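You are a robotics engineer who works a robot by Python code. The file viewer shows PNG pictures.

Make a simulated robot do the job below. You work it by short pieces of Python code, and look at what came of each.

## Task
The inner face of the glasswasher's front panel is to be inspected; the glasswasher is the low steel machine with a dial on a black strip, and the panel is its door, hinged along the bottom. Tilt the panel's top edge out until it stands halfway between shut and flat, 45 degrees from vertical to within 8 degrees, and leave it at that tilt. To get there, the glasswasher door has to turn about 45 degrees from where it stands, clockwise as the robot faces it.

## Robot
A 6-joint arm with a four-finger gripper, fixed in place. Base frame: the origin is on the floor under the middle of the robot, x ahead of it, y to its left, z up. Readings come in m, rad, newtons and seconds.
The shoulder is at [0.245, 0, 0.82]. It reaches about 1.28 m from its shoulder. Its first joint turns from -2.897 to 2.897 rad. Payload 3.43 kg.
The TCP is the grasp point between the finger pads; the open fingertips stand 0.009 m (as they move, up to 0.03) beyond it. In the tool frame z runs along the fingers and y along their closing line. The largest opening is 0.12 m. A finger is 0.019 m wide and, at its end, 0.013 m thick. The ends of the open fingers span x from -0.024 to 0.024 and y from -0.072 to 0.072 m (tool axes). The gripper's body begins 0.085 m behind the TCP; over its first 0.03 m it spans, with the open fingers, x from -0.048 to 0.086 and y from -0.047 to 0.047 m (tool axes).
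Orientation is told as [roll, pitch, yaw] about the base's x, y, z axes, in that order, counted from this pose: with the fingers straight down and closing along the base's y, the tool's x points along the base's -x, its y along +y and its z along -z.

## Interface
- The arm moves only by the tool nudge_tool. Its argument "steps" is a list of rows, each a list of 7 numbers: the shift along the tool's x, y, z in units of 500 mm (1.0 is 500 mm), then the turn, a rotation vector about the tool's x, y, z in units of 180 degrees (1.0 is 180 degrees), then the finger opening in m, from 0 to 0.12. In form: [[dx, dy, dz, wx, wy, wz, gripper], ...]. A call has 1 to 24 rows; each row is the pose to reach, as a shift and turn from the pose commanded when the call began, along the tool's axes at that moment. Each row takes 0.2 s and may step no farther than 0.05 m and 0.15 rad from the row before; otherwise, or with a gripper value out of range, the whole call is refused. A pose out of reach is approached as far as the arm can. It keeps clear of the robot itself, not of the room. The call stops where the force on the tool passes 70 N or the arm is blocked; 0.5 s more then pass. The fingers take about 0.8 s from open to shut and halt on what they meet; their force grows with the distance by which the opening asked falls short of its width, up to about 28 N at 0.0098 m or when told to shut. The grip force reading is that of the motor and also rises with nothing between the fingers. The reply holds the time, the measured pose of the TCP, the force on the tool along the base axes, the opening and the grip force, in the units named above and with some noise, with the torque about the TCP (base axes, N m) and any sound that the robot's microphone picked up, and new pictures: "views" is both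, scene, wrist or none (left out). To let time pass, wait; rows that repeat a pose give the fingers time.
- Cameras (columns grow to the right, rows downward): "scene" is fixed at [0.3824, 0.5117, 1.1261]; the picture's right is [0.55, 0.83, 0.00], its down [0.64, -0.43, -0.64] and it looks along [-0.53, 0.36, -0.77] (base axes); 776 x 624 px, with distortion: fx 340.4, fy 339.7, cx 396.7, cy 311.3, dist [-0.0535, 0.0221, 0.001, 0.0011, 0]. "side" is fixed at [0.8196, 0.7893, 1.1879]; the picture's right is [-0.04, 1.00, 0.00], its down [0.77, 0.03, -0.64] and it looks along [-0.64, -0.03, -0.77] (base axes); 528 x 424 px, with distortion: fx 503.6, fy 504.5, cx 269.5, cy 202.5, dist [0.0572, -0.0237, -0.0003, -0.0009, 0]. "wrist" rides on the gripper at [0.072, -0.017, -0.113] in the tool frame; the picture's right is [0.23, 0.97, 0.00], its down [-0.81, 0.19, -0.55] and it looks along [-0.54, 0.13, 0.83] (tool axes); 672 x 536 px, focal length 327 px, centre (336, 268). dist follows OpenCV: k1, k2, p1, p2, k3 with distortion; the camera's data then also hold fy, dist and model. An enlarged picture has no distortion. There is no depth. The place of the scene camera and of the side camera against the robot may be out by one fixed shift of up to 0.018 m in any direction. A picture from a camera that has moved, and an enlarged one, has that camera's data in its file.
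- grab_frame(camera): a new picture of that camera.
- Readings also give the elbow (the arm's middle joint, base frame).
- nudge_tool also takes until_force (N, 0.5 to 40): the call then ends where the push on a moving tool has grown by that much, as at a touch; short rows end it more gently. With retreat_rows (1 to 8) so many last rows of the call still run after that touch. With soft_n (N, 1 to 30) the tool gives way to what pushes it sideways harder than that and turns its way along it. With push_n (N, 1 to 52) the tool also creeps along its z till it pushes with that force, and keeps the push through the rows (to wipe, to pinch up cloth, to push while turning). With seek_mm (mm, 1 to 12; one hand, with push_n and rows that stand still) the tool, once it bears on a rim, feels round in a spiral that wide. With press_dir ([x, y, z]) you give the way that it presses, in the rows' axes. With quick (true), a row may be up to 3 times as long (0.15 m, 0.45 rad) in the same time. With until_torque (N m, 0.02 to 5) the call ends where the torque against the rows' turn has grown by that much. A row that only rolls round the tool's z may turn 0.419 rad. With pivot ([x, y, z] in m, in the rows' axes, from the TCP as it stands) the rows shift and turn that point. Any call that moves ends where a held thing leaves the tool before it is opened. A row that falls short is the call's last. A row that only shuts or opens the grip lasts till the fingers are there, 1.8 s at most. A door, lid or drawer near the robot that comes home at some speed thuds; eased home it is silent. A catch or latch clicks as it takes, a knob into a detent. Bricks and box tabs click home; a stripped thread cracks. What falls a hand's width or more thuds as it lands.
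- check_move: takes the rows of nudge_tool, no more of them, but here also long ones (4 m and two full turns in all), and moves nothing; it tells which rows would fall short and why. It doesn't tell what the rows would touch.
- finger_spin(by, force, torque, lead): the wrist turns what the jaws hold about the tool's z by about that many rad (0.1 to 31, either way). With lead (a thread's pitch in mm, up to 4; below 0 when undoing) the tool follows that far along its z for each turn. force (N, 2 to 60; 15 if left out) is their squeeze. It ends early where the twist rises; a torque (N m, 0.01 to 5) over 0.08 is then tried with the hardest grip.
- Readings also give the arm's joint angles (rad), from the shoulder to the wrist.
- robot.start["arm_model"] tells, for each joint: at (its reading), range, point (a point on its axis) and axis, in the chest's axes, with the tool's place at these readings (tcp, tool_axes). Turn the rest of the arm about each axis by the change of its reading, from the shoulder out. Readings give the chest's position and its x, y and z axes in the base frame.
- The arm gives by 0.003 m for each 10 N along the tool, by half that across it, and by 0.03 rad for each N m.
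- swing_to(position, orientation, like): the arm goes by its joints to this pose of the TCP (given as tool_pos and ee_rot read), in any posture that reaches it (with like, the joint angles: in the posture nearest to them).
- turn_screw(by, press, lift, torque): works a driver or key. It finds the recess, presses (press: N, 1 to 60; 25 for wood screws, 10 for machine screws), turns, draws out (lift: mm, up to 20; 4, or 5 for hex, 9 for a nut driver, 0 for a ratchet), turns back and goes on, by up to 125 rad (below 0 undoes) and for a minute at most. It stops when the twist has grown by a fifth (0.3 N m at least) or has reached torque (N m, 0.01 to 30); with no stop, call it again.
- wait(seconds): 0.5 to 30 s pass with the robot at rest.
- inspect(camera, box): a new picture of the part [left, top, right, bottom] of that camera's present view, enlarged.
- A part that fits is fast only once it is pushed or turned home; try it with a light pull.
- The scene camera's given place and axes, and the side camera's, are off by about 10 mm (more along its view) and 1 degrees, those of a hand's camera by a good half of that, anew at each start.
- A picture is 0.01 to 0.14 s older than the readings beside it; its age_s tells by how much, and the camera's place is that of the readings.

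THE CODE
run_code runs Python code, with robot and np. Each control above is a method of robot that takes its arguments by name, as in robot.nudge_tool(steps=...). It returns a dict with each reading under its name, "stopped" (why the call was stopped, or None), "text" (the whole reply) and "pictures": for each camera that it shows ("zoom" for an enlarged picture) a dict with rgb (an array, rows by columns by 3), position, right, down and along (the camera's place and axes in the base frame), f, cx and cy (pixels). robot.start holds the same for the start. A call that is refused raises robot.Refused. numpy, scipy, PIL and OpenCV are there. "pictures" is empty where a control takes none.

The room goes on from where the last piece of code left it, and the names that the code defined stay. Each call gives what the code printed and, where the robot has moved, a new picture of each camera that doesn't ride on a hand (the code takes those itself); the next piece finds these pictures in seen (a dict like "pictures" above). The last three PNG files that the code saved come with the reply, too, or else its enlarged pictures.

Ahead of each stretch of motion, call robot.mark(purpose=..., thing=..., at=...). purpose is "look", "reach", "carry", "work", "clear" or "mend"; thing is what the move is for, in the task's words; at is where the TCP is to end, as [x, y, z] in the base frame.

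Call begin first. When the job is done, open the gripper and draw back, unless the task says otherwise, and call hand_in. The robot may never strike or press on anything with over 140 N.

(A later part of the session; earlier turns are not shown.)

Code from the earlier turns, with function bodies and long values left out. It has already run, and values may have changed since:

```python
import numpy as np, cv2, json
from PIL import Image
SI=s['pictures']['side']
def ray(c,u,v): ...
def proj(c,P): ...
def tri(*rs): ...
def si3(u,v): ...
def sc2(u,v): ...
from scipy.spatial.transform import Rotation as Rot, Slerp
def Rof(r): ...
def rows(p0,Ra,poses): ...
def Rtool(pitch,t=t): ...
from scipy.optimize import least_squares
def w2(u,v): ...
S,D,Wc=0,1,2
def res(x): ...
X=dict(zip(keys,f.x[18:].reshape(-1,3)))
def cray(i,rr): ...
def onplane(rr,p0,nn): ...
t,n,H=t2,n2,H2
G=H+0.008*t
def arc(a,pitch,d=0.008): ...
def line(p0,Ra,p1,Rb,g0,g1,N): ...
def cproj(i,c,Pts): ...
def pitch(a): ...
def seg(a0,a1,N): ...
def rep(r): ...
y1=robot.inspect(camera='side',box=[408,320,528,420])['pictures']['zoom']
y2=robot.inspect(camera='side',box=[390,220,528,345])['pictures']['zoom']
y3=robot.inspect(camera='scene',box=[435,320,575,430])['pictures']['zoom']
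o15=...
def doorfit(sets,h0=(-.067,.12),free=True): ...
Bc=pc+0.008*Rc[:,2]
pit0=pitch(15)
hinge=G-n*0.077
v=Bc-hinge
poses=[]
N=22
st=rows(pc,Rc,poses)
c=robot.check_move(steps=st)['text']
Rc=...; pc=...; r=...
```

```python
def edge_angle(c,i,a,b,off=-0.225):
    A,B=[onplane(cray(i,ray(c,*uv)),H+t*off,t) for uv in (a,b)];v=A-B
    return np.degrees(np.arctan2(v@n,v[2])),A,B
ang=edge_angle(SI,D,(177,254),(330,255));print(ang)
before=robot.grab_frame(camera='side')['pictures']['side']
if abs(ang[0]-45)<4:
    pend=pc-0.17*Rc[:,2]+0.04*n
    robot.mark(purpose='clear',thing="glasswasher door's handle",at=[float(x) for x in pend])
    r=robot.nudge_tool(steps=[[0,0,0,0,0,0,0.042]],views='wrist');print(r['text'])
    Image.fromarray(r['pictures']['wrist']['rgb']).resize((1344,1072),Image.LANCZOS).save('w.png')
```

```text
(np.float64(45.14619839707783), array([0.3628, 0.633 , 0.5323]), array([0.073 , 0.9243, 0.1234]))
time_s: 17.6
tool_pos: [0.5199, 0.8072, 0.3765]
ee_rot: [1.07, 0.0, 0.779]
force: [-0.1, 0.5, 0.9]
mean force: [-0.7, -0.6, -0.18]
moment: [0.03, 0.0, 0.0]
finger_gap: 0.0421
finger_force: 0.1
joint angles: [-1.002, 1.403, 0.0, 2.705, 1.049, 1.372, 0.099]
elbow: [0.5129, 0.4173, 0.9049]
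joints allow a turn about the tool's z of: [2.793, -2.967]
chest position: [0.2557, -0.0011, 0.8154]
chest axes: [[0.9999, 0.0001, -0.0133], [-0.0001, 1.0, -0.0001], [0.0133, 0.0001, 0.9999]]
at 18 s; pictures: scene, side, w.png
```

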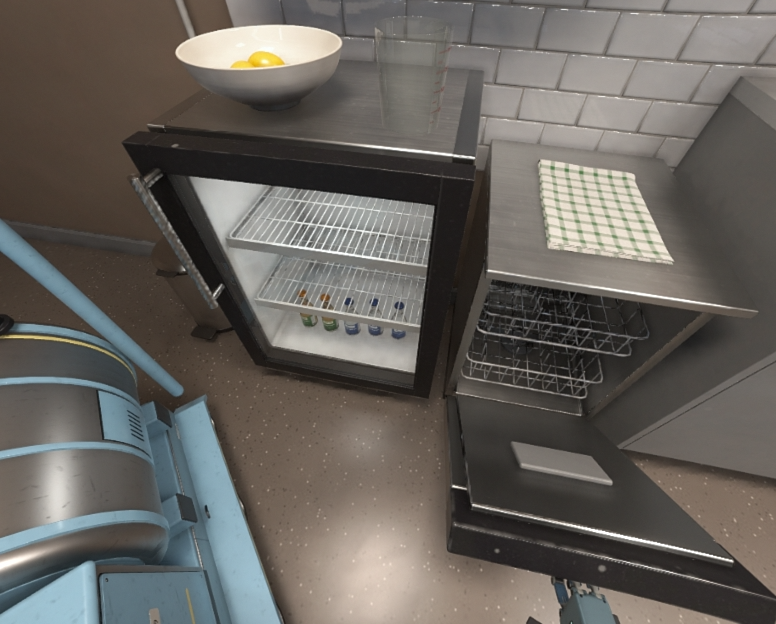

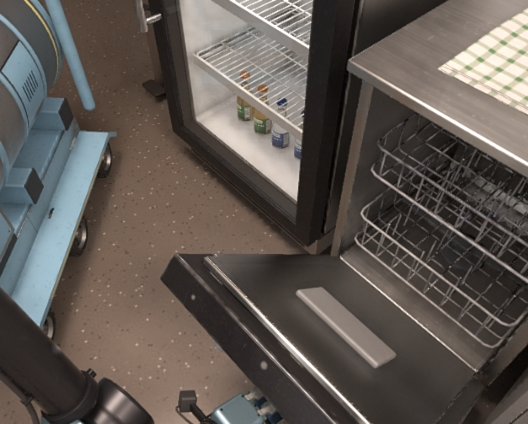

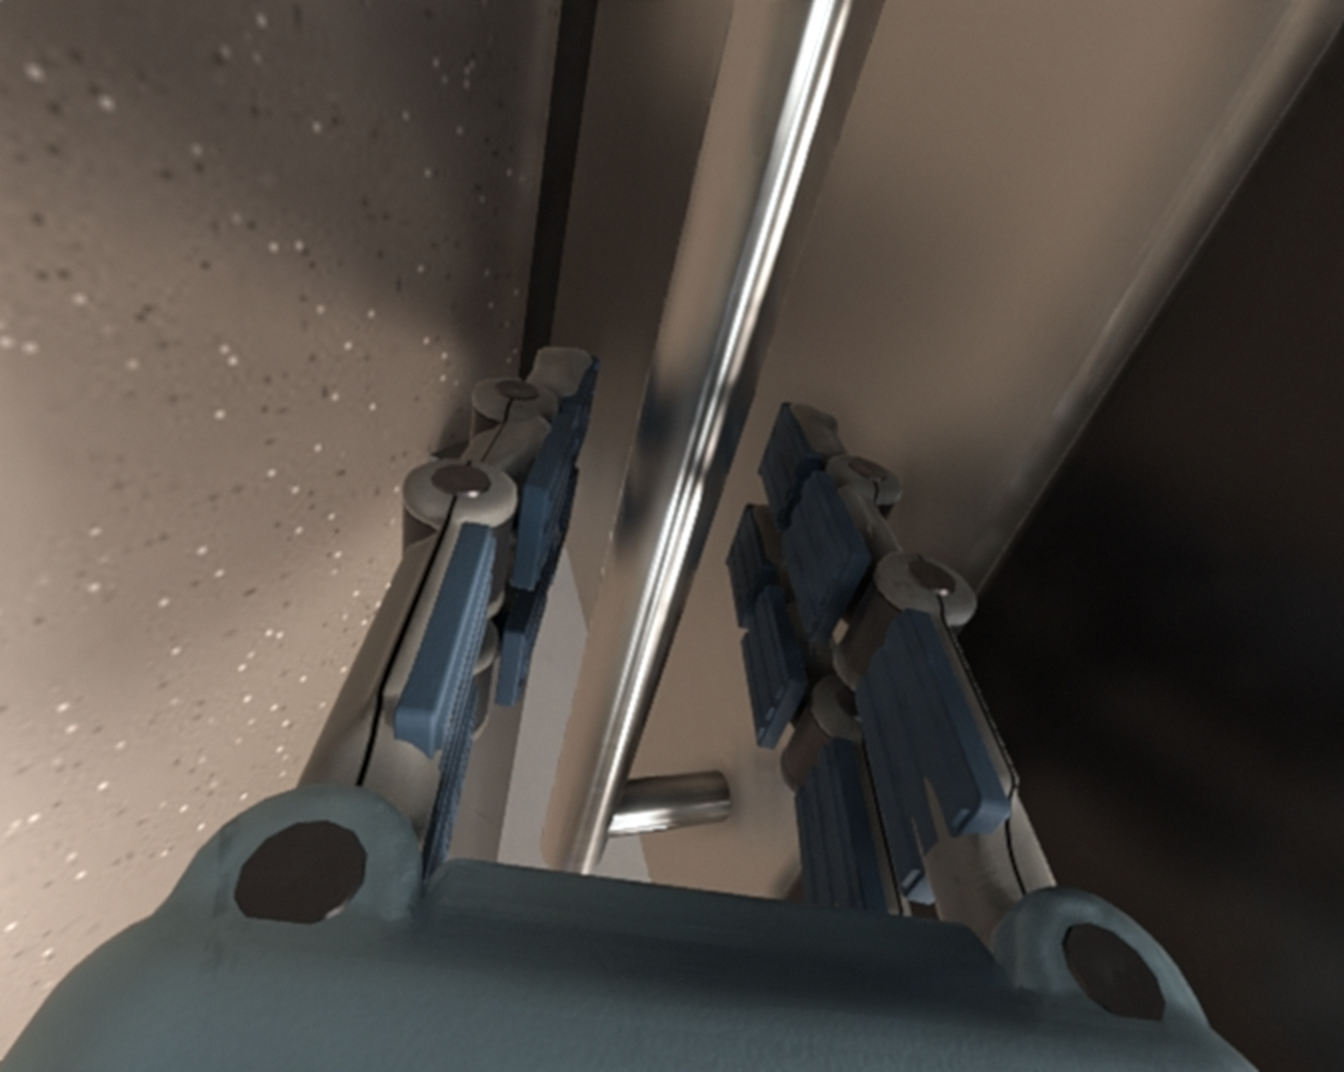

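```python
poses=[];N=14
for i in range(1,N+1):
    u=i/N;e=u*u*(3-2*u);b=max(0,(e-.25)/.75)
    poses.append((pc-0.21*e*Rc[:,2]+0.04*b*b*n,Rc,0.042+0.048*max(0,(e-.6)/.4)))
st=rows(pc,Rc,poses)
c=robot.check_move(steps=st)['text'];print(c)
if 'every row' in c:
    robot.mark(purpose='clear',thing="glasswasher door",at=[float(x) for x in poses[-1][0]])
    r=robot.nudge_tool(steps=st,views='wrist');print(r['text'])
    pc=poses[-1][0]
    W6=r['pictures']['wrist']
    im=cv2.resize(W6['rgb'],None,fx=2,fy=2,interpolation=cv2.INTER_CUBIC)
    Q=Rot.from_rotvec(t*np.radians(45))
    for q in cproj(2,W6,np.array([hinge+Q.apply(X[k]-hinge) for k in ('barL','barR','postL','postR','bTL','bTR','bBR','eco','auto','start','doorTR','doorBR','doorBL')])): cv2.circle(im,(int(q[0]*2),int(q[1]*2)),4,(255,0,0),-1)
    Image.fromarray(im).save('w.png')
```

```text
every row is in reach
time_s: 20.9
tool_pos: [0.6782, 0.6496, 0.477]
ee_rot: [1.065, 0.002, 0.785]
force: [-0.5, -1.0, -0.6]
moment: [0.05, -0.04, -0.04]
finger_gap: 0.0879
finger_force: 0.1
joint angles: [-0.716, 1.199, 0.0, 2.679, 1.054, 1.627, -0.04]
elbow: [0.5975, 0.304, 1.003]
joints allow a turn about the tool's z of: [2.967, -2.967]
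chest position: [0.2557, -0.0011, 0.8154]
chest axes: [[0.9999, 0.0001, -0.0134], [-0.0001, 1.0, -0.0001], [0.0134, 0.0001, 0.9999]]
at 21 s; pictures: scene, side, w.png
```

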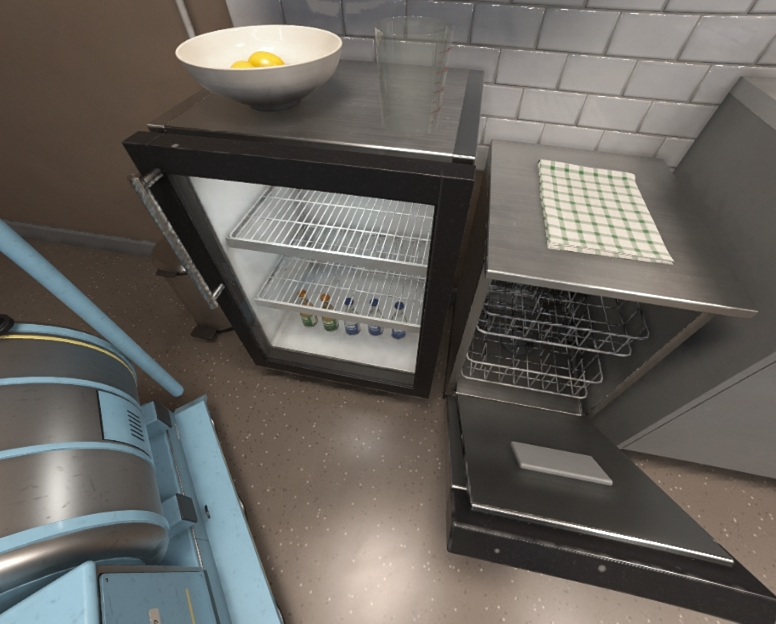

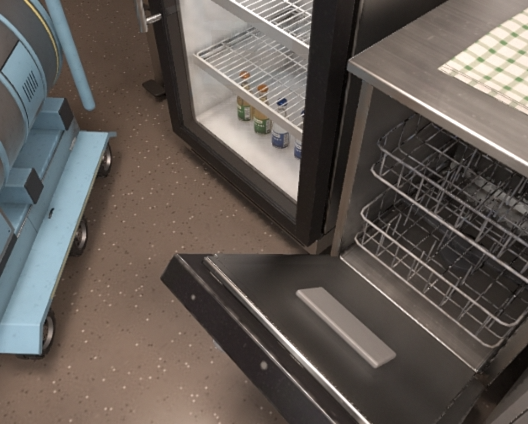

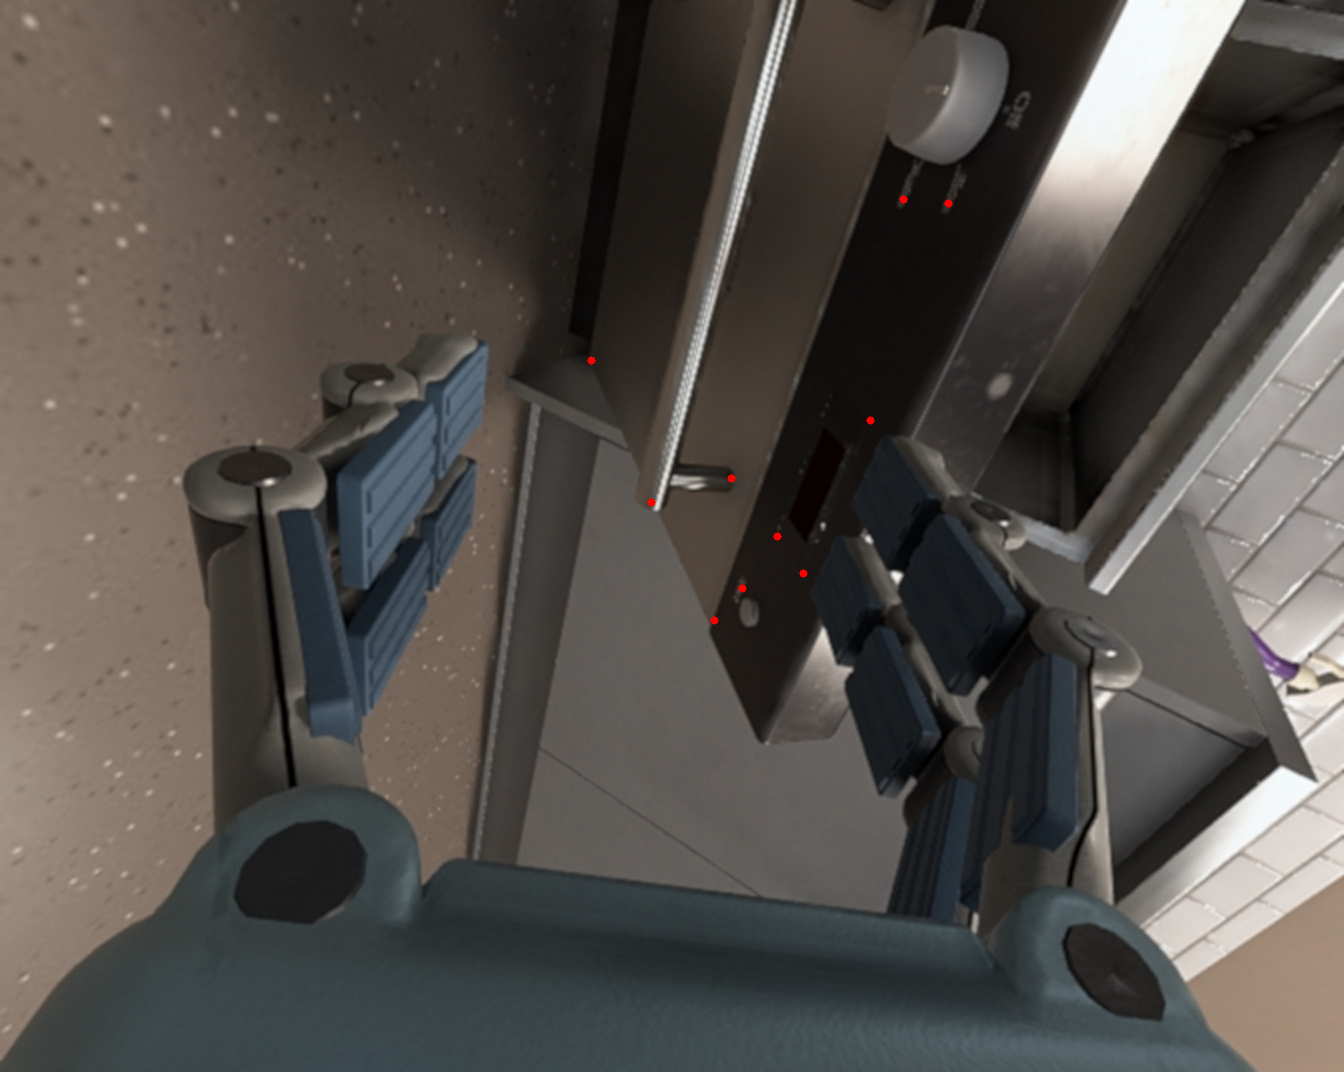

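Request:
hand_in()

```text
Handed in.
```

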